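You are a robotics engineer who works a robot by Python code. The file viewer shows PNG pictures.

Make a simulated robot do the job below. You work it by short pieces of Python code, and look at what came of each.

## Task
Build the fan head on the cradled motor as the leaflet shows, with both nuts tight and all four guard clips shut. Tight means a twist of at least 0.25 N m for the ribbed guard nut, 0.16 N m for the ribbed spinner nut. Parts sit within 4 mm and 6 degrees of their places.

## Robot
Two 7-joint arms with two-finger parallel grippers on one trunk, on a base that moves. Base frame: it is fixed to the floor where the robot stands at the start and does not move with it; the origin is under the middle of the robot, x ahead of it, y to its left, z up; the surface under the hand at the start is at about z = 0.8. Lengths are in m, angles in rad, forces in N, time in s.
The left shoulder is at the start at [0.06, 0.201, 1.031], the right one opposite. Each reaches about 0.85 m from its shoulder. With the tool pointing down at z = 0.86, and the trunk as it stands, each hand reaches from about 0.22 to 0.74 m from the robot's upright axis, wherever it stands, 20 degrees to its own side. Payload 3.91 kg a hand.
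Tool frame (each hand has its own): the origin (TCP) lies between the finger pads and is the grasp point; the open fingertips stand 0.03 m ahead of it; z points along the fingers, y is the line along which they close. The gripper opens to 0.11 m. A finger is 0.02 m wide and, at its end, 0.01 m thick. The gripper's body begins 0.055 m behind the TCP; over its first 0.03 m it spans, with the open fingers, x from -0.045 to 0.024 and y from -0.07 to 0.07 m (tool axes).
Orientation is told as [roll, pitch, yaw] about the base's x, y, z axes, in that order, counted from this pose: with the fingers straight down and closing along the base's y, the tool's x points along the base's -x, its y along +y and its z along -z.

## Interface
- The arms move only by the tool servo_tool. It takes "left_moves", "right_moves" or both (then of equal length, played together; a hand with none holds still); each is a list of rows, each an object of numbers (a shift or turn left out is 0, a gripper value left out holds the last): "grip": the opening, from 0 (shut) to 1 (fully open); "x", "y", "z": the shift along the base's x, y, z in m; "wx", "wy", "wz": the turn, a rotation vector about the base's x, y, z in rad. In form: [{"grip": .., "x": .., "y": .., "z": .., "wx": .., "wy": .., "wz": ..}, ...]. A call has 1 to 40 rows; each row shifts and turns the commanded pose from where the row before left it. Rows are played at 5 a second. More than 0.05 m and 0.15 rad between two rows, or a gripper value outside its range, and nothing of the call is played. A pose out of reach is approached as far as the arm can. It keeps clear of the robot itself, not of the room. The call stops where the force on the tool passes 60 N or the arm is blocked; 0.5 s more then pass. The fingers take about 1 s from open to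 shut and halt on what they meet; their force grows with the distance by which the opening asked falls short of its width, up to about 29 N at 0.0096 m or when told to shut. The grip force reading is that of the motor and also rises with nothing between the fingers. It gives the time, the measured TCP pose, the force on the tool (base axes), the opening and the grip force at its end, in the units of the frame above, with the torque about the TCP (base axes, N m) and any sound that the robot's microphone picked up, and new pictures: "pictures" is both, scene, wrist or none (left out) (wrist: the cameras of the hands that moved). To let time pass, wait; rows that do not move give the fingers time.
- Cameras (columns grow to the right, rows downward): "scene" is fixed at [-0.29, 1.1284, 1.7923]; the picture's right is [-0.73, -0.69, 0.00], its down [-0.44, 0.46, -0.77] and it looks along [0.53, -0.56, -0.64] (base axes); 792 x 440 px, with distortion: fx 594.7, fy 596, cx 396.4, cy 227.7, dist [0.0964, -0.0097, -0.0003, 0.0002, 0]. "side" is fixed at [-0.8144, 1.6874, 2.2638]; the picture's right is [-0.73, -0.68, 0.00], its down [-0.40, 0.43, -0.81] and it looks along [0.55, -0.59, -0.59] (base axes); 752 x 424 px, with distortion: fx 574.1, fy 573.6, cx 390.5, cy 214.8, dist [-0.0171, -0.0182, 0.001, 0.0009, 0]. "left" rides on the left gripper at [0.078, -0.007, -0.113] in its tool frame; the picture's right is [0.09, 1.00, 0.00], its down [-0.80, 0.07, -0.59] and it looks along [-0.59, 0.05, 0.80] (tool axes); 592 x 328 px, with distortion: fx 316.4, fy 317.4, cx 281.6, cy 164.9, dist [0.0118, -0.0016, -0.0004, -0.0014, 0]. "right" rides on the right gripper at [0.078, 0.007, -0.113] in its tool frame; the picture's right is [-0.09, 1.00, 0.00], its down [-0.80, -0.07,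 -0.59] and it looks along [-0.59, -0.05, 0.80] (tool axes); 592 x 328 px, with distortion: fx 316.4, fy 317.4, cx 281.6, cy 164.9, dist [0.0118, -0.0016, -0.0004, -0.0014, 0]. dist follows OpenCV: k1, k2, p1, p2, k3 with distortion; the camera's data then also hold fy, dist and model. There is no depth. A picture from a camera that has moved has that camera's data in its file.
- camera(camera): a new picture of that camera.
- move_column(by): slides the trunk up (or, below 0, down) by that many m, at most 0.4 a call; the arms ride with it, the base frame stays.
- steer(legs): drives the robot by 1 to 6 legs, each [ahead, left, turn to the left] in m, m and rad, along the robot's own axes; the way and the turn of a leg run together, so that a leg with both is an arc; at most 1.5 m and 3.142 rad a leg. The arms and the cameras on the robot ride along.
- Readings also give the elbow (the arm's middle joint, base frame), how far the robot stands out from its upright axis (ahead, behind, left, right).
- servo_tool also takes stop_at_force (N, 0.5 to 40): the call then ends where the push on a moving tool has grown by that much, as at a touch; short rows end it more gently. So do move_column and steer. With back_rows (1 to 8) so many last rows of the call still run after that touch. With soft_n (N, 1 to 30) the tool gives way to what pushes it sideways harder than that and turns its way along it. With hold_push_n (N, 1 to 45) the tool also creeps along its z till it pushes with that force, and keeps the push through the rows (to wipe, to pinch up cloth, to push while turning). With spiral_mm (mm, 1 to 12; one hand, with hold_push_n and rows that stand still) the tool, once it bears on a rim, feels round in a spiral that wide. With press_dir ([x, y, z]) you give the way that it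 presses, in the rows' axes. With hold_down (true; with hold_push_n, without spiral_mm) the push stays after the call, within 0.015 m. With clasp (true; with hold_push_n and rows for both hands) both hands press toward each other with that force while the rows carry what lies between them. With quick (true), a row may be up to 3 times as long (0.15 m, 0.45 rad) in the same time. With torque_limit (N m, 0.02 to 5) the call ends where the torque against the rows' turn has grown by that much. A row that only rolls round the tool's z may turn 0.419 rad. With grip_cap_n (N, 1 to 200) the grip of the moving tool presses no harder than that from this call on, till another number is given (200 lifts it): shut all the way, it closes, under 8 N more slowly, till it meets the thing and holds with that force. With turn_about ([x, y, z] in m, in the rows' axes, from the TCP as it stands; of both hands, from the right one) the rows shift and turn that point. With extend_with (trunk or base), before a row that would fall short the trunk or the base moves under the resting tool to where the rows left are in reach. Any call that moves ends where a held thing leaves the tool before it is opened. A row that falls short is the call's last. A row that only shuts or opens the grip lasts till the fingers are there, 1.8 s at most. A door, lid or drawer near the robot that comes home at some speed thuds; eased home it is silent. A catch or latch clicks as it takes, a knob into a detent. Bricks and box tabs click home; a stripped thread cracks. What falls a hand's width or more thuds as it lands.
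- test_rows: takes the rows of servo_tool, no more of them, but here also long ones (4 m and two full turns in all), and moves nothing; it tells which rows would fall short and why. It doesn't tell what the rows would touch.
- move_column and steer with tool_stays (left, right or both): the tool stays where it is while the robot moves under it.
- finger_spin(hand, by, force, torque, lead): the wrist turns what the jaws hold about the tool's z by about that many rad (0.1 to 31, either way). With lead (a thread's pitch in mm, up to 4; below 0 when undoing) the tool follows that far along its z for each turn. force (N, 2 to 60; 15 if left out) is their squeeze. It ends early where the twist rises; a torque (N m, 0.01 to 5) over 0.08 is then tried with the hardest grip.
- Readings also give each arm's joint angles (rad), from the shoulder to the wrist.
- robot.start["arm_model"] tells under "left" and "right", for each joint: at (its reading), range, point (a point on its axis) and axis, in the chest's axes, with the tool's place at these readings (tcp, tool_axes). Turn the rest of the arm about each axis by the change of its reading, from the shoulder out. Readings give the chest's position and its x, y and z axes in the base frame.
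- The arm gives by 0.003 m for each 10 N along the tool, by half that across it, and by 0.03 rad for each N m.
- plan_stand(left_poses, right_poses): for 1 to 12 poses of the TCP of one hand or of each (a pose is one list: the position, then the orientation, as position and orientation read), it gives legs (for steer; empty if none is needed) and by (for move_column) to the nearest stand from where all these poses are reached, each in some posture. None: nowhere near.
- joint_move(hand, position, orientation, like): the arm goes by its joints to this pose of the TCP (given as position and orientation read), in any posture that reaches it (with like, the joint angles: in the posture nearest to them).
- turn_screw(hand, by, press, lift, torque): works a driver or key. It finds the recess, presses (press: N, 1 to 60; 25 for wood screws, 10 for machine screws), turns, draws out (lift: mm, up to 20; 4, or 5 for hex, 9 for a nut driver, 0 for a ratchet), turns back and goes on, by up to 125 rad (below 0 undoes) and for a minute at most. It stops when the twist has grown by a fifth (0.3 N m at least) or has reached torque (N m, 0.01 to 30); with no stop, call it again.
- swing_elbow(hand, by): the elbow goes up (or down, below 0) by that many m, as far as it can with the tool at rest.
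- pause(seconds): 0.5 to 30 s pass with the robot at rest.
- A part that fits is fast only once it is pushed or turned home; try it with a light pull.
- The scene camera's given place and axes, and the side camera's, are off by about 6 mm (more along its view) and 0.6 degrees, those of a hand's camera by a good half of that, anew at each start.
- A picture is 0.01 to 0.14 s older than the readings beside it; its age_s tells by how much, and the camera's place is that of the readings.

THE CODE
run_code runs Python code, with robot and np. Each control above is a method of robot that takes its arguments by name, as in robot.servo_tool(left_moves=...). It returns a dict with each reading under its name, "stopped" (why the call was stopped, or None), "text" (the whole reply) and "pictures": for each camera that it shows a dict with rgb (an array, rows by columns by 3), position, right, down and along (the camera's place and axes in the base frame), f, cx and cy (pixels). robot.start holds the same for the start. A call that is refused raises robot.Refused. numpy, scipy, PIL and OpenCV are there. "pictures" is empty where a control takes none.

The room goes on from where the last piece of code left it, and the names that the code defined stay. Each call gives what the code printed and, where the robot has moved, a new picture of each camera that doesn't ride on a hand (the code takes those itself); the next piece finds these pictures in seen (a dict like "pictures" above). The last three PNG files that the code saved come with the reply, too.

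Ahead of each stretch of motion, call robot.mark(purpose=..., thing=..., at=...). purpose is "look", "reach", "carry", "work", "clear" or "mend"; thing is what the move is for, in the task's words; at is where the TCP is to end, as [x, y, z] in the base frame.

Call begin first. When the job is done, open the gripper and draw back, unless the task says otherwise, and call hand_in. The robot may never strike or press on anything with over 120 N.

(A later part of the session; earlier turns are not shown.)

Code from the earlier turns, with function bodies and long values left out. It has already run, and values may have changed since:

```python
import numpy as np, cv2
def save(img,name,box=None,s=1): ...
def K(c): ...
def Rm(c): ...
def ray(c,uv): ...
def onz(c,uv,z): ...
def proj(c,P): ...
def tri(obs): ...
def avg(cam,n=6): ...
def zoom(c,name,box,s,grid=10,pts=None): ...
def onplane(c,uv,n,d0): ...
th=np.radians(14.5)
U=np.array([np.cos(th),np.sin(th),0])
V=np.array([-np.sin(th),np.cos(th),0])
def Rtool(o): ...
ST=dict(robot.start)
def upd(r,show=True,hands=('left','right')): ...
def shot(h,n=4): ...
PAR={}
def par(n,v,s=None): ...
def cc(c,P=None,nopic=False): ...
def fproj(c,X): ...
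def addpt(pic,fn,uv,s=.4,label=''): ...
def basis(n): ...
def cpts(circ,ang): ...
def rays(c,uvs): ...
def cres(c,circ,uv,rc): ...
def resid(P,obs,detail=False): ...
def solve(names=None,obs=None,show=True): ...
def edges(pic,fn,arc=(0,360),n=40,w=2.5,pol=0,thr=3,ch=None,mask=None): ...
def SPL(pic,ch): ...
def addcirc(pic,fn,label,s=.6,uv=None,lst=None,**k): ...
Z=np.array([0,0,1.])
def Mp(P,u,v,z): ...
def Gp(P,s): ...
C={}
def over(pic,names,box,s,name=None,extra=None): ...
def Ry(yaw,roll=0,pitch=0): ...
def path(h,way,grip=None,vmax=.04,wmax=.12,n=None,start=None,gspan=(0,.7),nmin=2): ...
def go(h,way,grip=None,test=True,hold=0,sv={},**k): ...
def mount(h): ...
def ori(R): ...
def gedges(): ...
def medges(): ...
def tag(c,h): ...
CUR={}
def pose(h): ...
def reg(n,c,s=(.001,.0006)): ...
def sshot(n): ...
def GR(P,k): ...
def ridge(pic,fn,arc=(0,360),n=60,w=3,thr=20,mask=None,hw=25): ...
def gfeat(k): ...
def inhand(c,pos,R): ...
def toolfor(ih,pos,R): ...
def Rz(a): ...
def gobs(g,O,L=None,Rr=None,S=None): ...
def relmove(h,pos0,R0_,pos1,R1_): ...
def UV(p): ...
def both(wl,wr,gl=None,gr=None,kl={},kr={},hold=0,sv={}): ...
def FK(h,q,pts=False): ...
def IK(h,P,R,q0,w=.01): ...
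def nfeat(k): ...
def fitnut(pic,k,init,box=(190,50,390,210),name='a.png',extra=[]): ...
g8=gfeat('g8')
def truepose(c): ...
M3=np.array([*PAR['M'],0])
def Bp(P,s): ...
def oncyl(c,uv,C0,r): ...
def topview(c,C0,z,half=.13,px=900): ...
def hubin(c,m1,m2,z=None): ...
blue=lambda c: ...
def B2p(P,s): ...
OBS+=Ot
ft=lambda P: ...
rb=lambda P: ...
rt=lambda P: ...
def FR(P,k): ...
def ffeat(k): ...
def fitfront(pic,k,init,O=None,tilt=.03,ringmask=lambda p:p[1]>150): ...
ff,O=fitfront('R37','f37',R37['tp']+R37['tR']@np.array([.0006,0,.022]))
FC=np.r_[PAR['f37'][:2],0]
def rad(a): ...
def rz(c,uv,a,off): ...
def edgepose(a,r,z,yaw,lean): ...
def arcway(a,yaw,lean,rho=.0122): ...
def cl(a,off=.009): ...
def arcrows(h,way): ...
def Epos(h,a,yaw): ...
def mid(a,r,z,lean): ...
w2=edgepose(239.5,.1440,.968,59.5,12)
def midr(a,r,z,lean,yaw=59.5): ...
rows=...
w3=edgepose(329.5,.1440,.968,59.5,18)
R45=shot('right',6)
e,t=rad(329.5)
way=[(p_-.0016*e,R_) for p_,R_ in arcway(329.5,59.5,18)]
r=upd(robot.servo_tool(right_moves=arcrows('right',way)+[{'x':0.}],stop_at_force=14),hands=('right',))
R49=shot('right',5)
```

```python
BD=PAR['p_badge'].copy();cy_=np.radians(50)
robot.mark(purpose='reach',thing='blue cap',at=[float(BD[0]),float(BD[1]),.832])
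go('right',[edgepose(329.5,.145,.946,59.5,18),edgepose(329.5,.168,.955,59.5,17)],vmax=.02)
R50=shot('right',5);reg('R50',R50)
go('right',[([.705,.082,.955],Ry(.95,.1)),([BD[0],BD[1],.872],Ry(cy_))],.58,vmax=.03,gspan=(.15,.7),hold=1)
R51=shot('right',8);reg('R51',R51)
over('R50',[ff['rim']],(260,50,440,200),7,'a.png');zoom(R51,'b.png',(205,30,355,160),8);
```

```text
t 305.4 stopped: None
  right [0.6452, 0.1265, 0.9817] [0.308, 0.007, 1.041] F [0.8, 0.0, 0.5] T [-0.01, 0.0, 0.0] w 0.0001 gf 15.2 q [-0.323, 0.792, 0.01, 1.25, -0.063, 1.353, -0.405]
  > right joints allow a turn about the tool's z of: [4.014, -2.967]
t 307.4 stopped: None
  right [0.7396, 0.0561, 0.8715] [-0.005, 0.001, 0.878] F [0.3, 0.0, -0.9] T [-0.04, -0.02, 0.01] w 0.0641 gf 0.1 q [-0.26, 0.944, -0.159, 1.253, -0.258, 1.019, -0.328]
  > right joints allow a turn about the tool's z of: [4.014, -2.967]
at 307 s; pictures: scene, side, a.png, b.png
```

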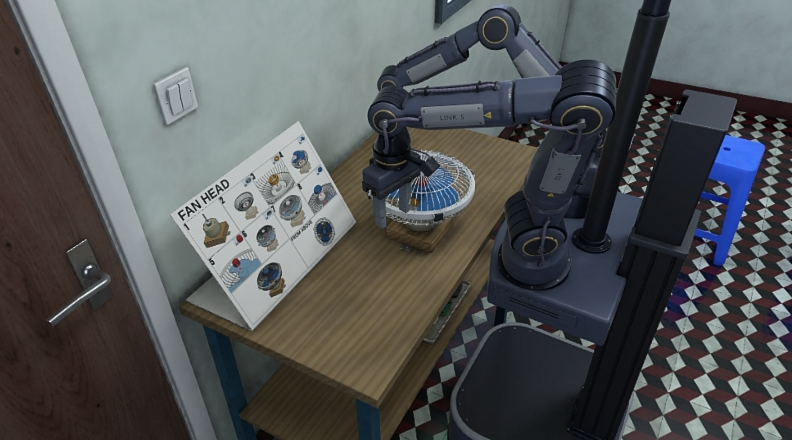

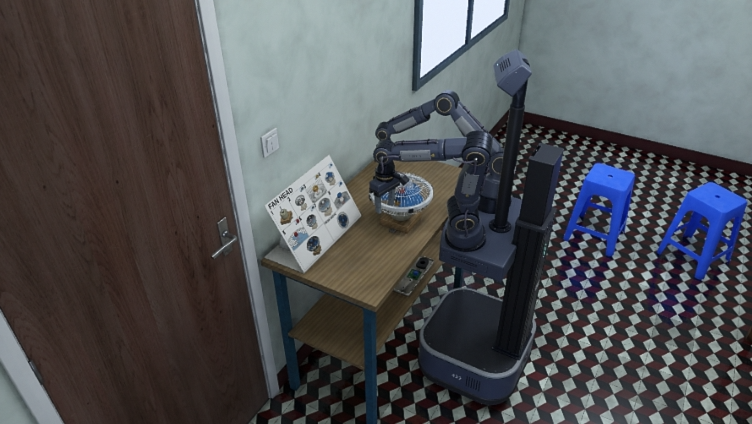

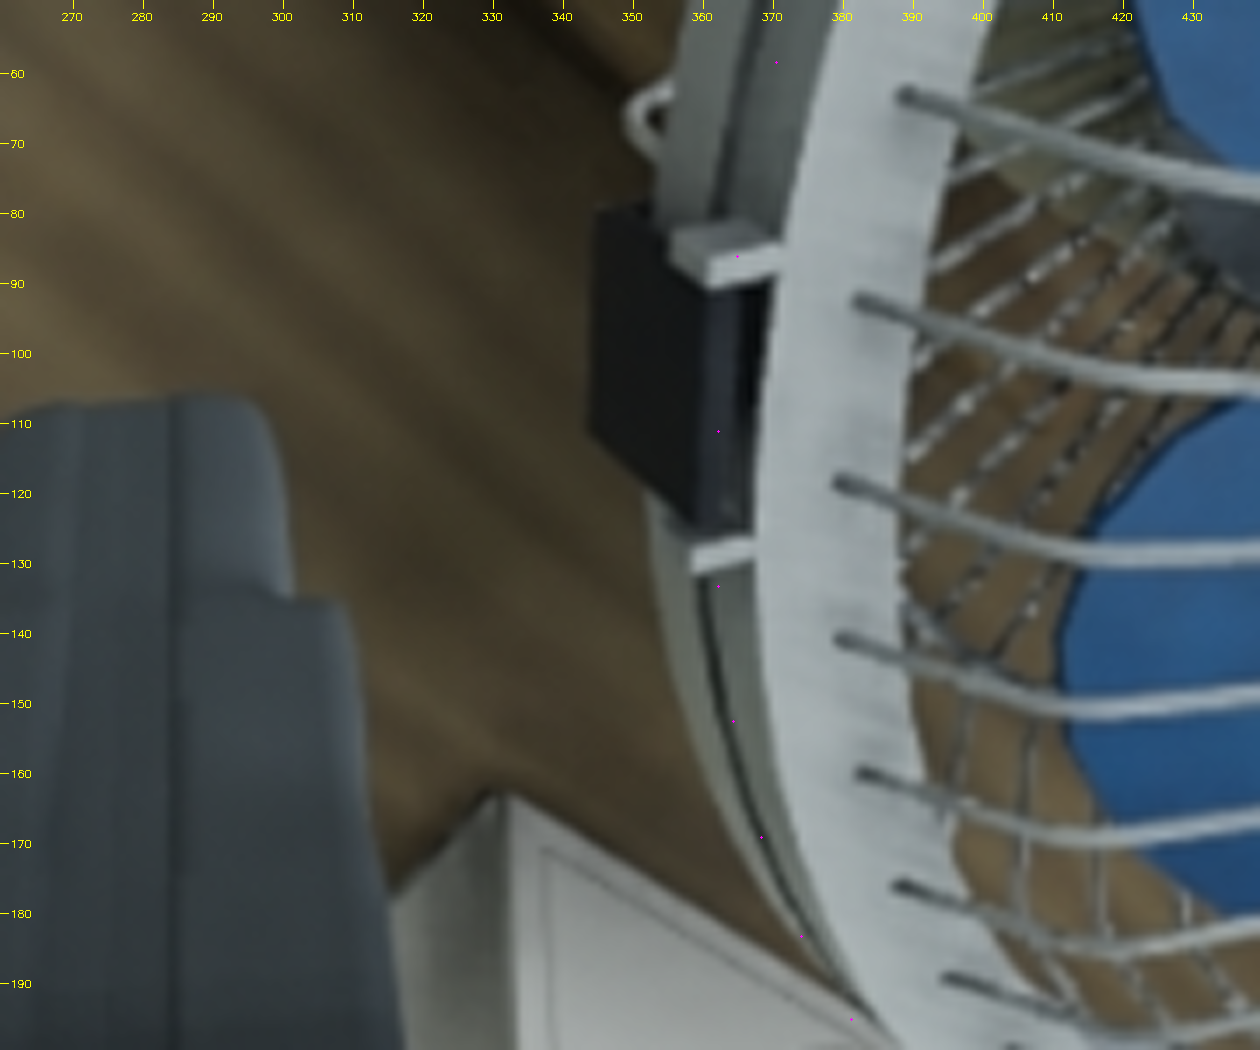

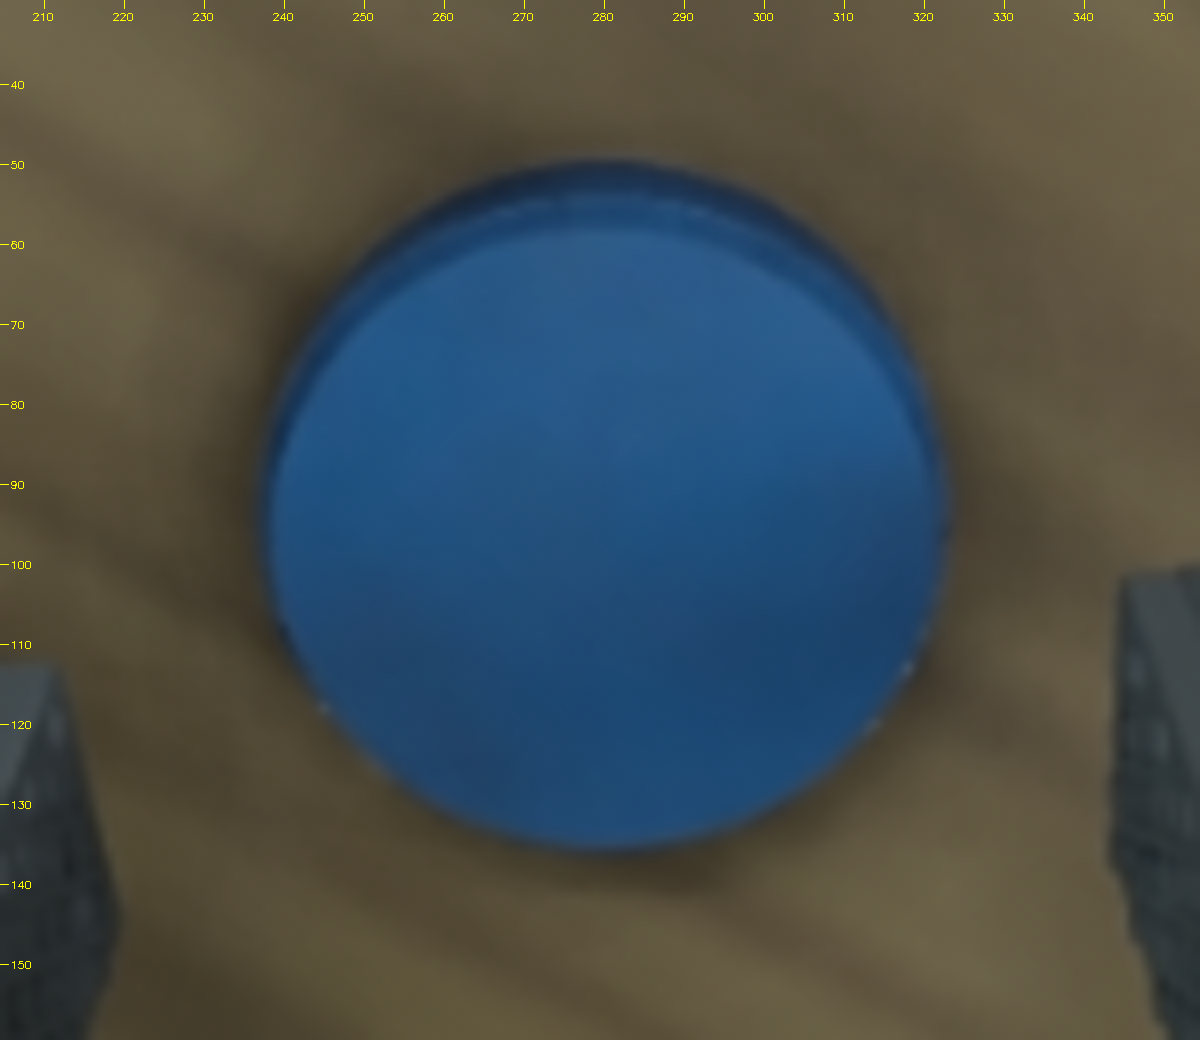

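```python
par('bd',[.0245,.0258,.003])
C['bt']=lambda P:(P['p_badge'],P['bd'][0],Z);C['bs']=lambda P:(P['p_badge']-Z*P['bd'][2],P['bd'][1],Z);C['bb']=lambda P:(np.r_[P['p_badge'][:2],P['tz']],P['bd'][1],Z)
OC=[]
addcirc('R51',C['bt'],'bt',uv=[(279.5,57.7),(260,62),(300,62),(238.5,95),(321.5,96),(280,135.7),(260,131.5),(300,131.7),(247,72.3)],lst=OC)
addcirc('R51',C['bs'],'bs',uv=[(279.5,53.2),(262,56.8),(297,56.5),(237,92),(323,92)],lst=OC)
addcirc('R51',C['bb'],'bb',uv=[(280,49.2),(262,53),(298,52.7)],lst=OC)
addcirc('R1',C['bb'],'bb',uv=[(222,120.8),(232,125),(237,133)],lst=OC);addcirc('R1',C['bt'],'bt',uv=[(224,148.2),(208,135),(213,144),(222,123.8)],lst=OC)
solve(['p_badge','bd','pic_R51'],OC+[o for o in OBS if o[5]=='badge']);resid(PAR,OC,True)
tp,tR=truepose(R51);print(tp,tR.T@(PAR['p_badge']-tp))
over('R51',['bt','bs','bb'],(220,35,340,150),9,'a.png');
```

```text
p_badge [0.7407 0.0575 0.8093] +- [0.6 0.4 0.8]
bd [0.0248 0.0259 0.0037] +- [0.2 0.3 0.9]
R51 bt ('n', 9, 'mean', np.float64(-0.02), 'sd', np.float64(0.34))
R51 bs ('n', 5, 'mean', np.float64(0.11), 'sd', np.float64(0.12))
R51 bb ('n', 3, 'mean', np.float64(-0.27), 'sd', np.float64(0.14))
R1 bb ('n', 3, 'mean', np.float64(0.29), 'sd', np.float64(0.14))
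R1 bt ('n', 4, 'mean', np.float64(0.03), 'sd', np.float64(0.3))
[0.73933017 0.05629903 0.87176107] [-1.71116662e-03  2.23136368e-05  6.24775221e-02]
at 307 s; pictures: a.png
```

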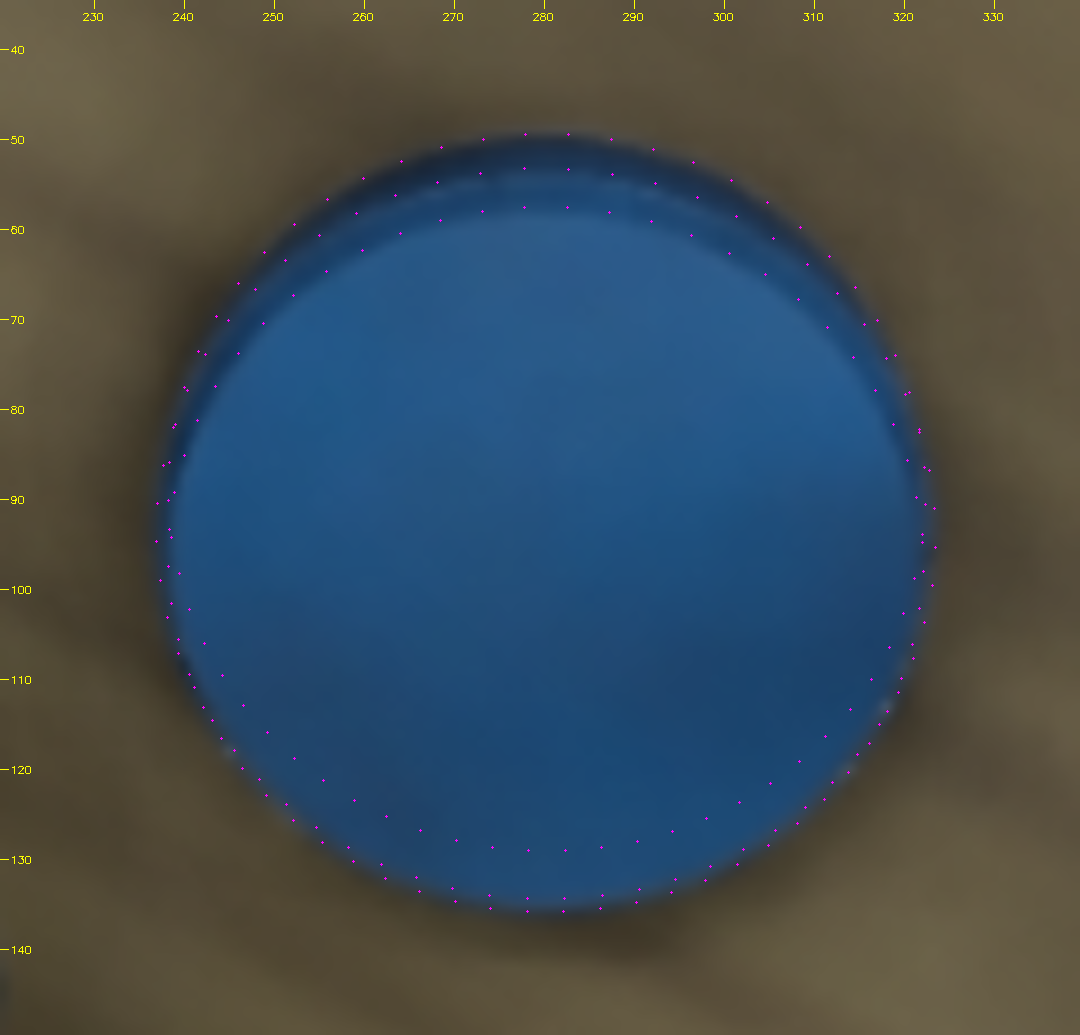

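```python
CUR['right']=(tp,tR,ST['t']);BD=PAR['p_badge'].copy()
rows=path('right',[([BD[0],BD[1],.8307],Ry(cy_))],vmax=.016)+[{'grip':0.28}]
upd(robot.servo_tool(right_moves=rows),hands=('right',))
R52=shot('right',8);reg('R52',R52);print(R52['tp'])
over('R52',['bt','bs','bb'],(210,60,350,190),8,'a.png');
```

```text
t 309.4 stopped: None
  right [0.7421, 0.059, 0.8308] [-0.002, 0.001, 0.87] F [-0.4, 0.2, -0.9] T [-0.01, 0.04, 0.02] w 0.0504 gf 28.8 q [-0.237, 1.023, -0.162, 1.246, -0.26, 0.946, -0.316]
  > right joints allow a turn about the tool's z of: [4.014, -2.967]
[0.74214126 0.05869975 0.83081309]
at 309 s; pictures: scene, side, a.png
```

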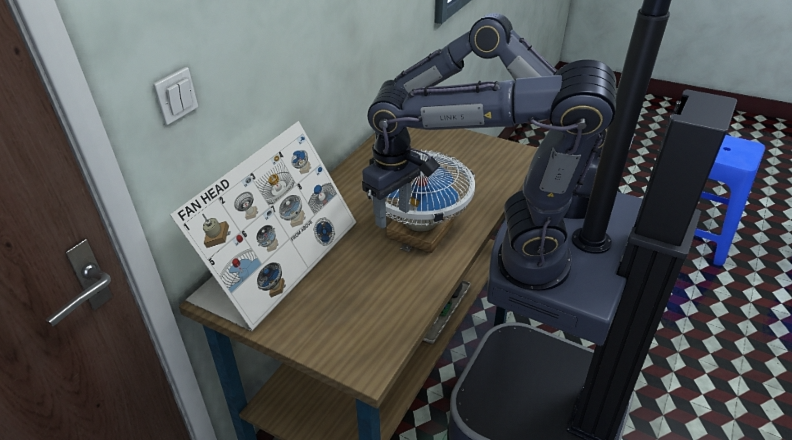

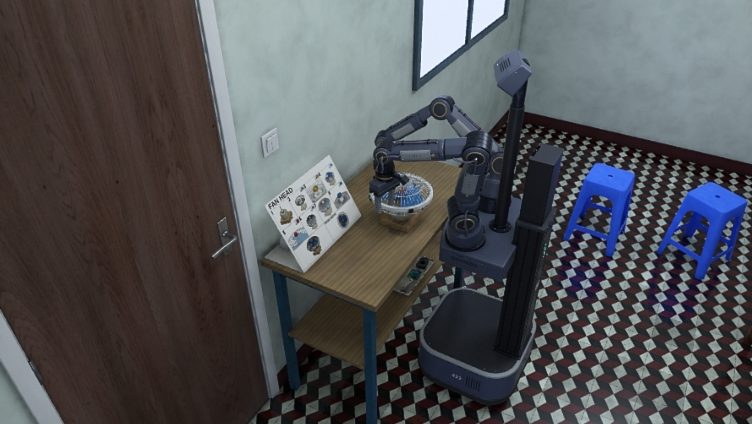

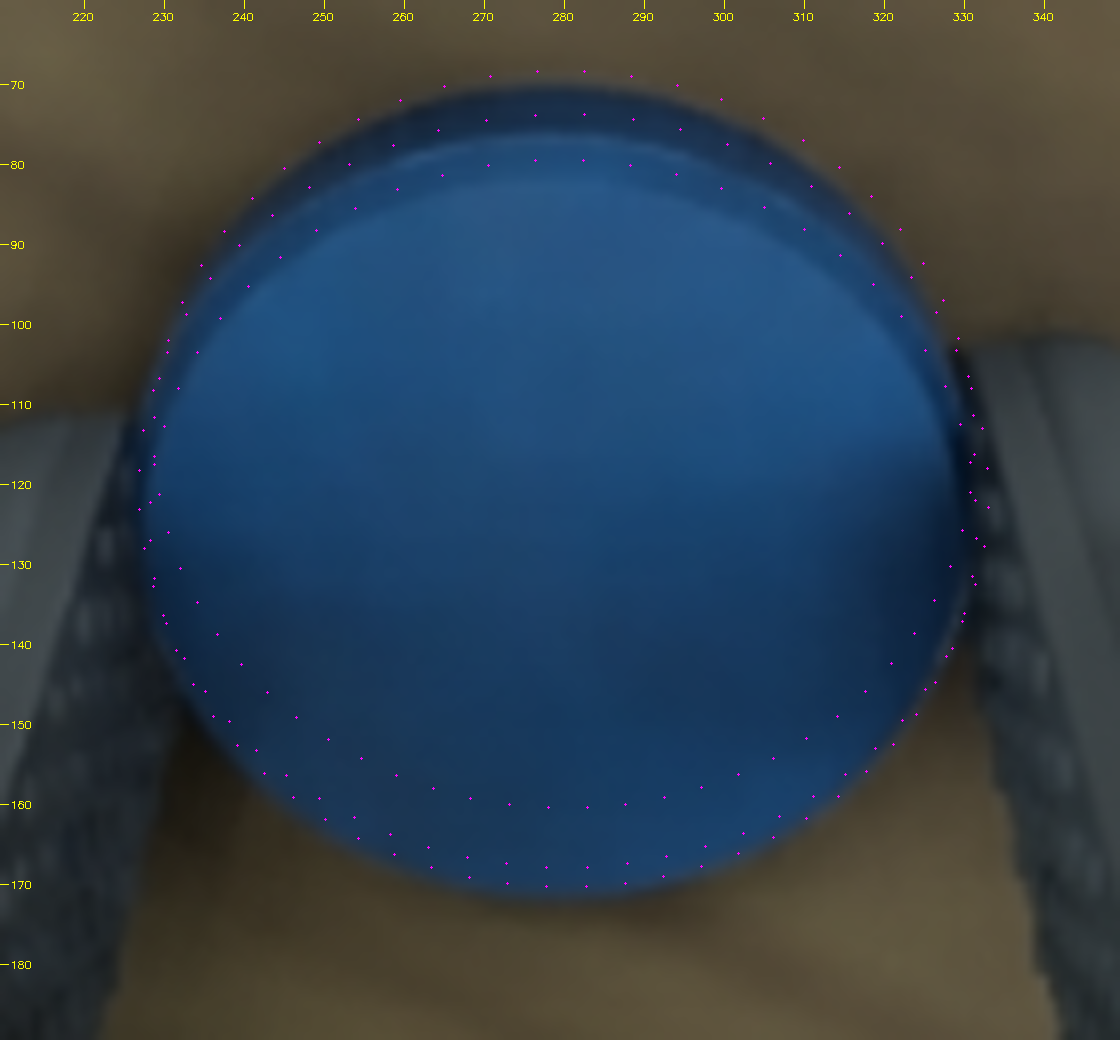

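```python
Hc=FC[:2]+np.array([-.0008,.0008]);robot.mark(purpose='carry',thing='blue cap',at=[float(Hc[0]),float(Hc[1]),1.027])
p,R=pose('right');Rc_=Ry(.6)
go('right',[(p+[-.015,.01,.09],R),([.665,.105,1.02],Ry(.76)),([Hc[0]+.04,Hc[1]-.025,1.06],Ry(.62)),([Hc[0],Hc[1],1.041],Rc_)],vmax=.035,hold=2)
R53=shot('right',8);reg('R53',R53);L53=shot('left',8);reg('L53',L53);print(R53['tp'])
par('f53',[*Hc,1.002,0,0],[1,1,.002,.005,.005]);f5=ffeat('f53');O=[]
for w in(4,2):
    addcirc('R53',f5['ring'],'ring',uv=ridge('R53',f5['ring'],thr=12,w=w,n=120,mask=lambda p:p[1]>135),s=.5,lst=O)
    addcirc('R53',f5['rim'],'rim',pol=-1,arc=(100,145),n=12,thr=25,w=w,lst=O,s=.9);addcirc('R53',f5['rim'],'rim2',pol=-1,arc=(285,325),n=12,thr=25,w=w,lst=O,s=.9)
    solve(['f53'],O)
resid(PAR,O,True)
over('R53',list(f5.values()),(40,0,520,210),3,'a.png');zoom(R53,'b.png',(210,50,350,190),8);zoom(L53,'c.png',(0,100,150,230),7);
```

```text
t 313.3 stopped: None
  right [0.486, 0.2202, 1.0405] [0.002, 0.001, 0.605] F [-0.1, 0.5, -0.3] T [0.02, -0.03, -0.02] w 0.0504 gf 28.6 q [-0.932, 0.661, -0.136, 1.473, -0.161, 1.271, 0.52]
  > right joints allow a turn about the tool's z of: [3.316, -4.014]
[0.48615538 0.21960572 1.04105476]
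f53 [0.4865 0.2208 1.0017 0.0025 0.0011] +- [0.2 0.2 0.1 2.5 3.7]
f53 [0.4866 0.2209 1.0017 0.002  0.0015] +- [0.2 0.1 0.1 2.5 3.7]
R53 ring ('n', 33, 'mean', np.float64(-0.05), 'sd', np.float64(0.17))
R53 rim ('n', 11, 'mean', np.float64(0.17), 'sd', np.float64(0.1))
R53 rim2 ('n', 11, 'mean', np.float64(0.31), 'sd', np.float64(0.13))
at 313 s; pictures: scene, side, a.png, b.png, c.png
```

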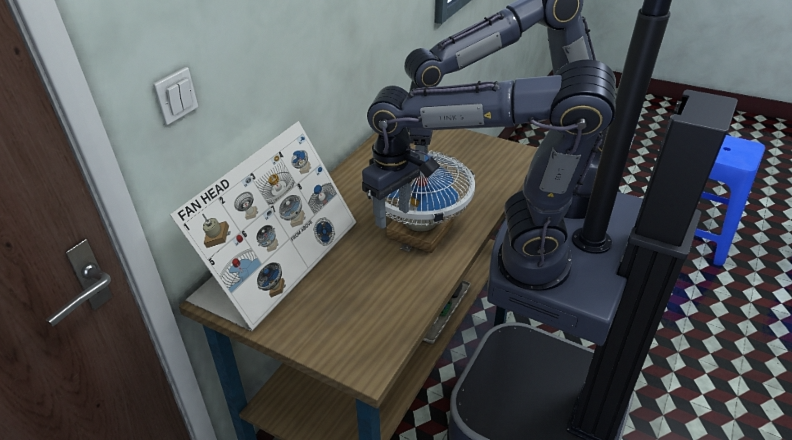

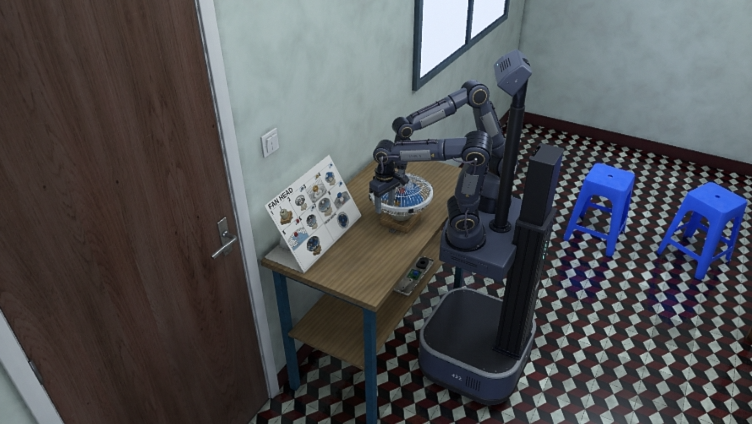

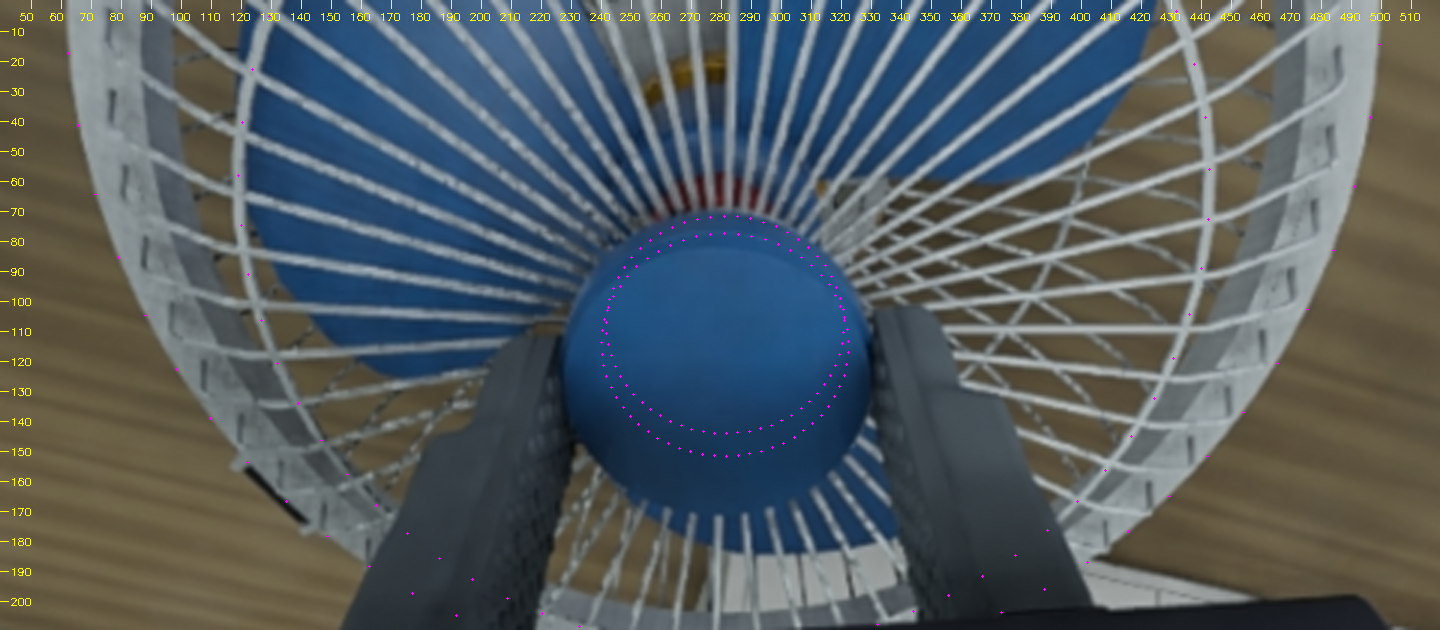

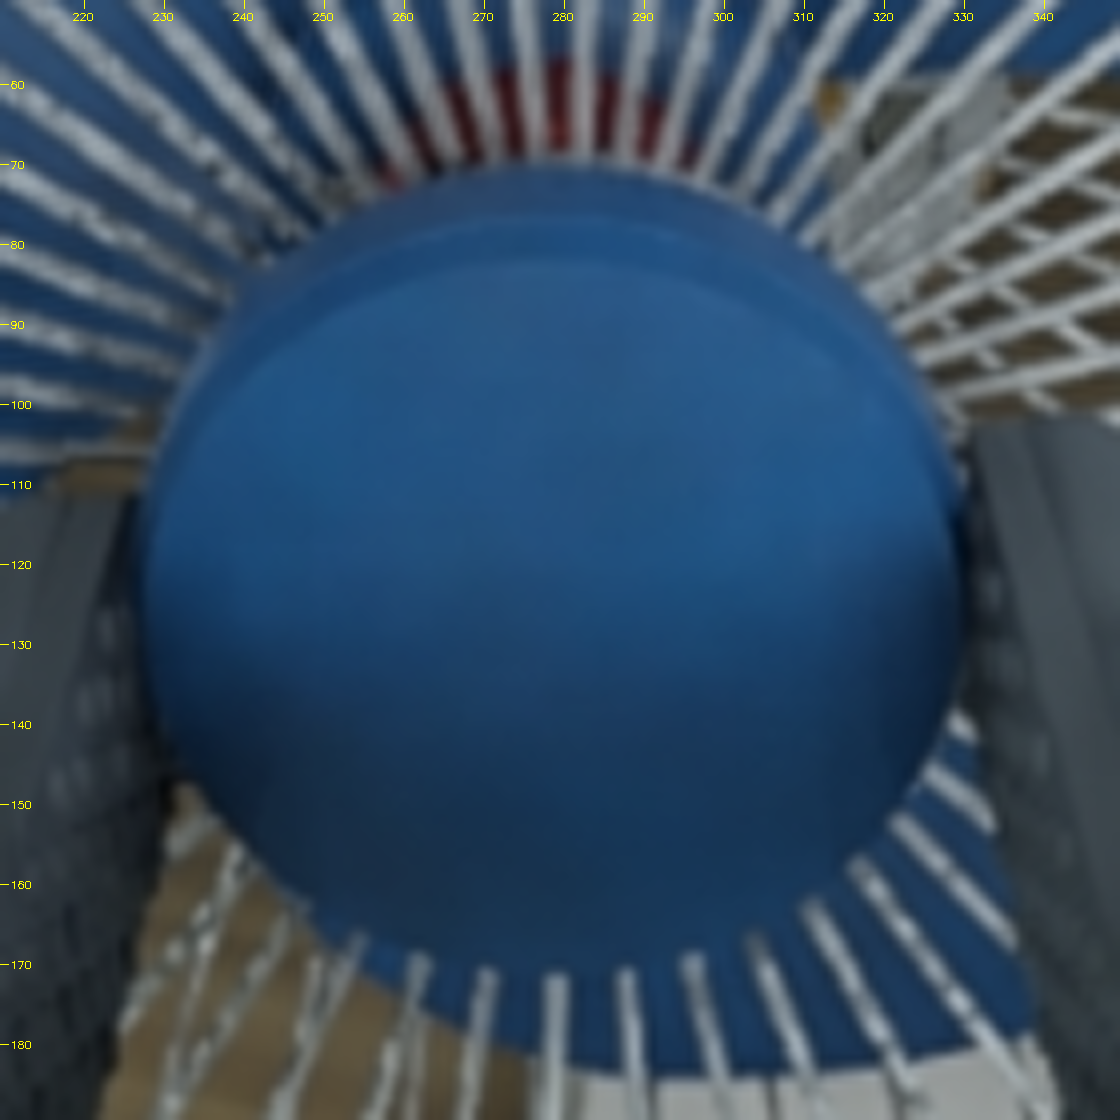

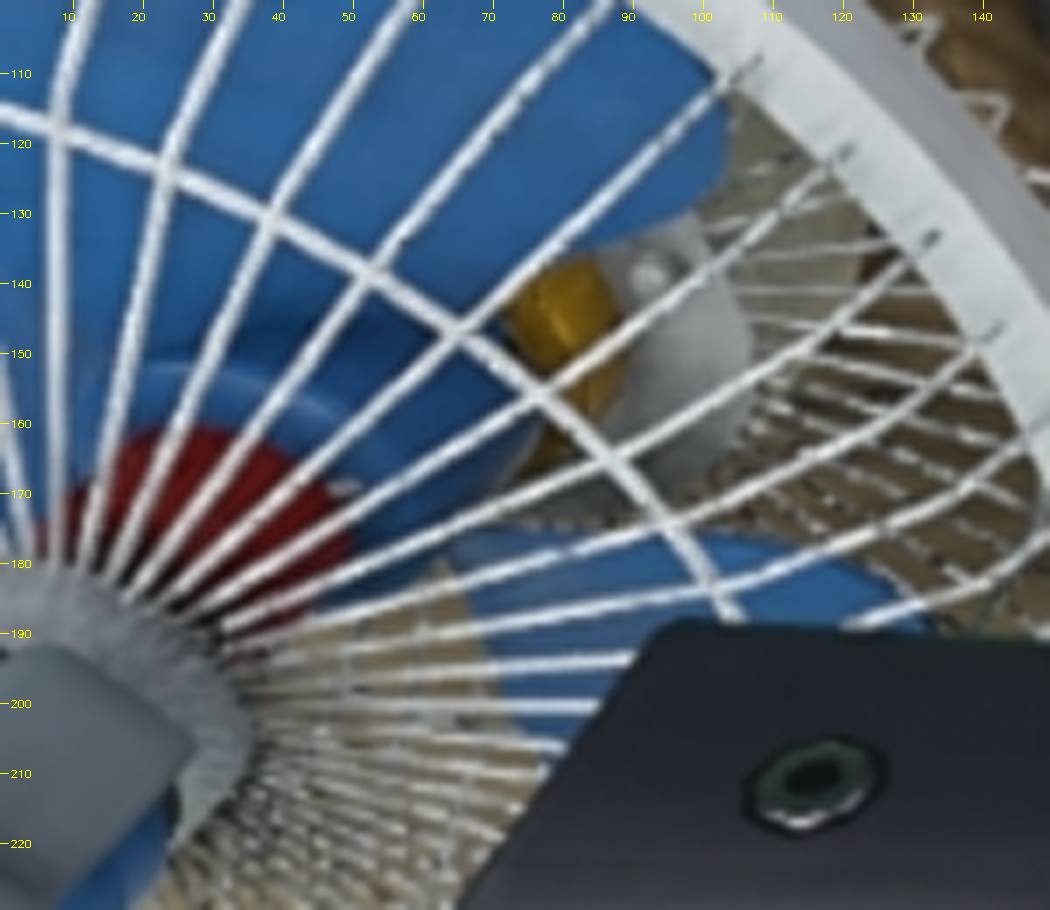

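```python
par('cp',R53['tp']+R53['tR']@np.array([.0008,0,.0215]),[1,1,.0005]);O=[]
addcirc('R53',lambda P:(P['cp'],P['bd'][0],Z),'bt',uv=[(279,81.8),(255,87.5),(303,87.3),(279,171.2),(261.7,168.7),(296,168.6),(311,161.8),(239,155)],lst=O)
solve(['cp'],O);print(R53['tR'].T@(PAR['cp']-R53['tp']))
d=PAR['f53'][:2]-PAR['cp'][:2];print(d)
rows=[dict(x=float(d[0]),y=float(d[1]),z=-.002)]+[dict(z=-.002)]*9
r=upd(robot.servo_tool(right_moves=rows,stop_at_force=20),hands=('right',))
R54=shot('right',6);reg('R54',R54);L54=shot('left',6);reg('L54',L54);print(R54['tp'])
zoom(R54,'b.png',(210,50,350,190),8);zoom(L54,'c.png',(0,130,100,230),9);
```

```text
cp [0.4856 0.2191 1.0191] +- [0.3 0.3 0.4]
[ 0.00075302 -0.00014413  0.02193602]
[0.00100452 0.00176833]
t 315.5 stopped: None
  right [0.4863, 0.2217, 1.0268] [0.0, -0.003, 0.597] F [2.4, -0.7, 12.4] T [-0.2, -0.07, -0.02] w 0.0504 gf 29.1 q [-0.929, 0.681, -0.138, 1.496, -0.164, 1.225, 0.531]
  > right joints allow a turn about the tool's z of: [3.316, -4.014]
  > heard: snap
[0.48623552 0.22059395 1.02573857]
at 316 s; pictures: scene, side, b.png, c.png
```

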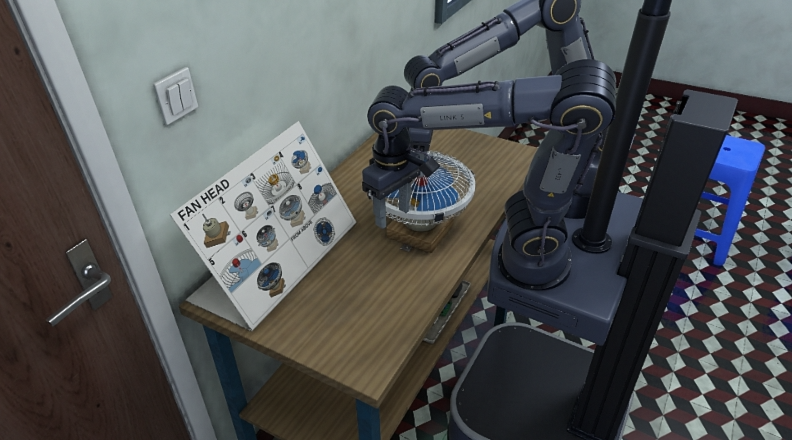

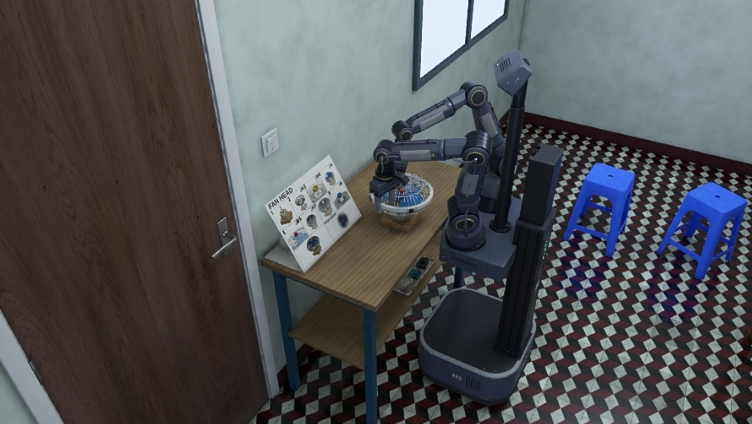

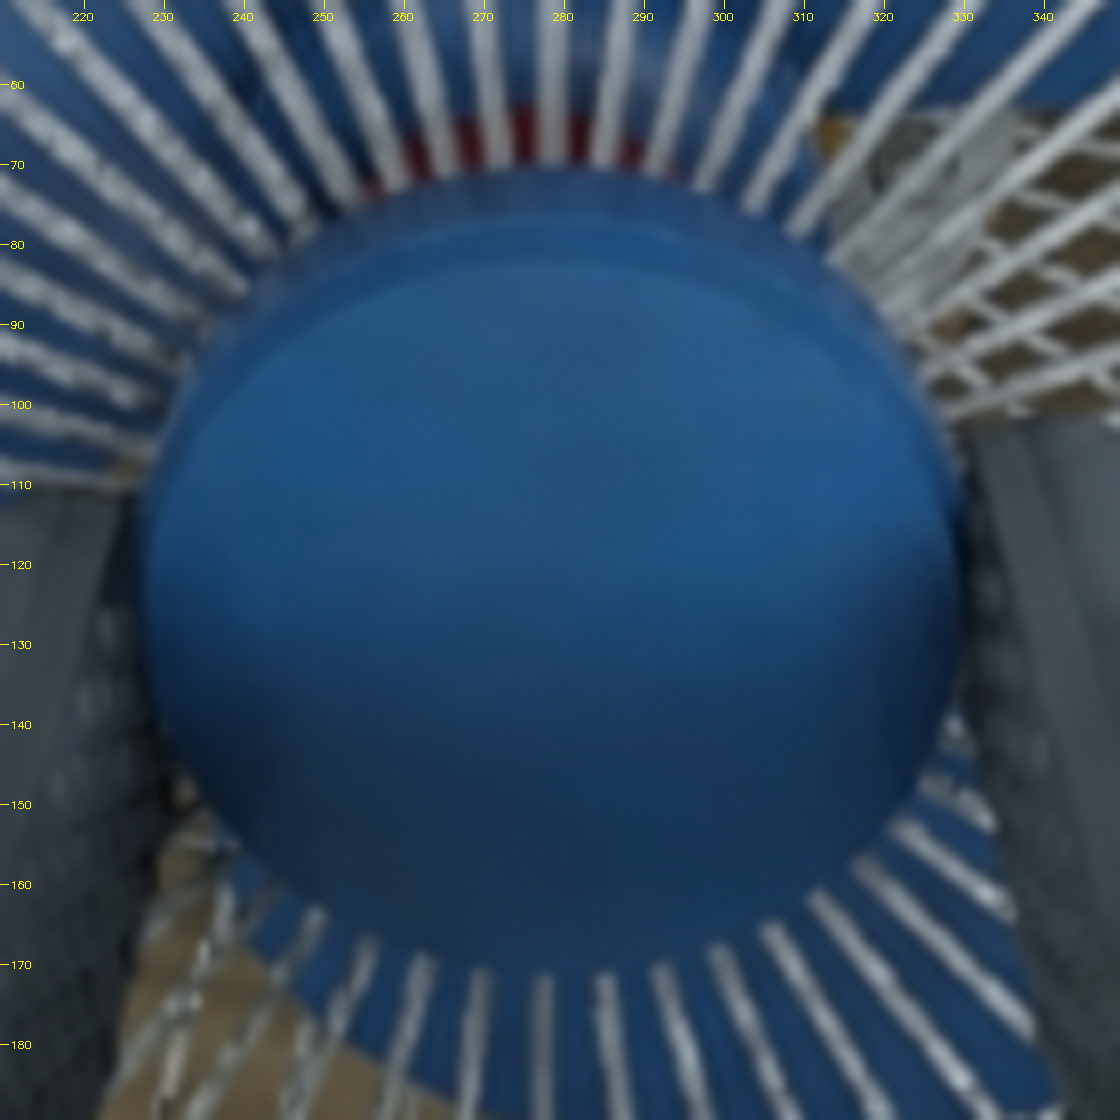

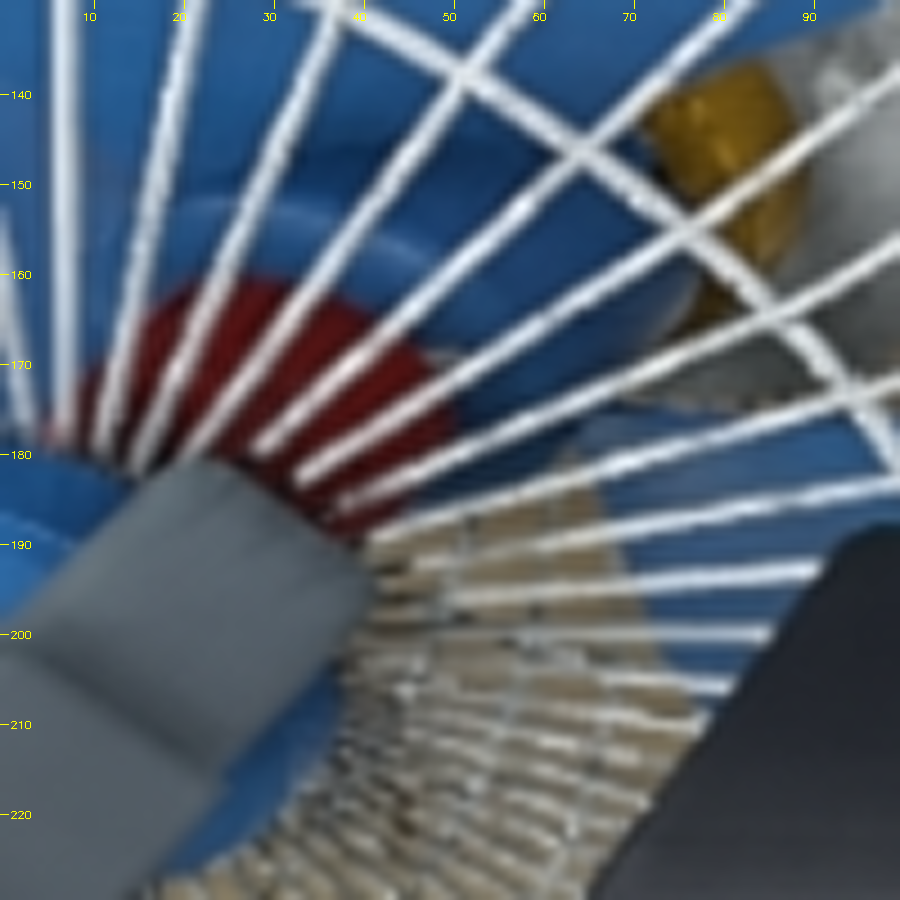

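```python
robot.mark(purpose='work',thing='blue cap',at=[float(Hc[0]),float(Hc[1]),1.027])
r=upd(robot.servo_tool(right_moves=[dict(z=.003),dict(z=.0022),dict(x=0.),dict(x=0.)]),hands=('right',));print(r.get('right_mean force'))
R55=shot('right',3);print(R55['tp'])
```

```text
t 316.4 stopped: None
  right [0.4867, 0.2213, 1.0273] [-0.002, -0.001, 0.597] F [2.8, 0.6, 1.2] T [0.0, -0.08, 0.01] w 0.0504 gf 28.6 q [-0.929, 0.679, -0.138, 1.496, -0.164, 1.229, 0.531]
  > right joints allow a turn about the tool's z of: [3.316, -4.014]
[2.85, -0.07, 0.61]
[0.48650296 0.22103166 1.02640021]
at 316 s; pictures: scene, side
```

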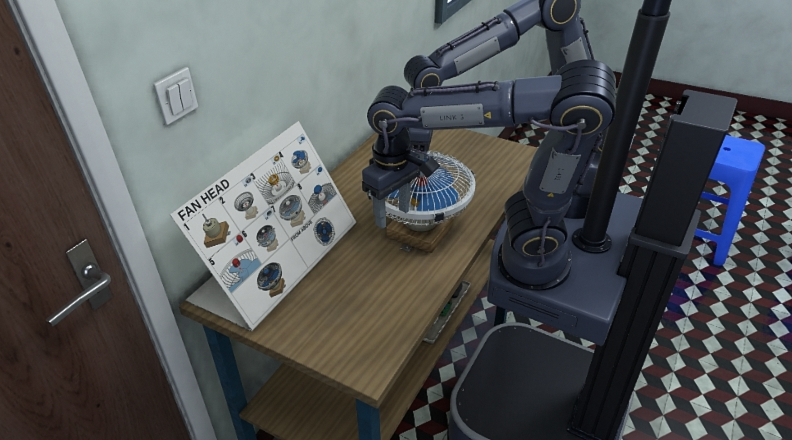

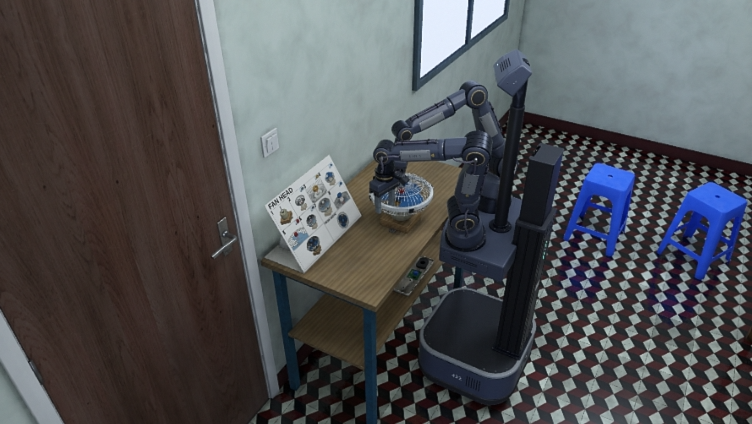

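```python
r=upd(robot.servo_tool(right_moves=[dict(z=.0018),dict(x=0.),dict(x=0.)]),hands=('right',));Fm=r.get('right_mean force');print(Fm)
if Fm[2]<-2:
    Pr=M3-.07*V-.04*U+[0,0,1.21];robot.mark(purpose='clear',thing='blue cap',at=Pr.tolist())
    p,R=pose('right')
    rows=[dict(grip=.58,z=-.0012)]+path('right',[(p+[0,0,.05],R),(Pr,Ry(th))],vmax=.035)
    for r_ in rows[3:]: r_['grip']=1.
    print(robot.test_rows(right_moves=rows)['text'])
    upd(robot.servo_tool(right_moves=rows))
    R56=shot('right',8);reg('R56',R56);L56=shot('left',8);reg('L56',L56);S56=sshot('S56')
    save(R56,'a.png',None,2.4);zoom(L56,'b.png',(0,20,220,240),5);zoom(S56,'c.png',(355,135,495,255),8);
```

```text
t 317.1 stopped: None
  right [0.4862, 0.2215, 1.0269] [-0.004, -0.004, 0.599] F [2.9, -1.3, -2.5] T [-0.05, -0.17, 0.03] w 0.0504 gf 29.2 q [-0.93, 0.677, -0.138, 1.496, -0.166, 1.232, 0.532]
  > right joints allow a turn about the tool's z of: [3.316, -4.014]
[3.08, -1.14, -2.67]
every row is in reach
t 319.4 stopped: None
  left [0.3502, 0.461, 1.088] [-0.001, 0.0, 0.0] F [0.1, -1.1, 0.2] T [0.01, -0.01, -0.01] w 0.0554 gf 0.1 q [0.531, -0.194, 0.239, 1.852, -0.293, 1.381, -0.499]
  right [0.4651, 0.1414, 1.2098] [0.006, -0.002, 0.256] F [0.2, -0.5, -0.6] T [0.0, 0.02, 0.02] w 0.11 gf 0.0 q [-1.026, 0.391, -0.195, 1.274, -0.157, 1.735, 0.819]
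  > right joints allow a turn about the tool's z of: [2.618, -4.014]
at 319 s; pictures: scene, side, a.png, b.png, c.png
```

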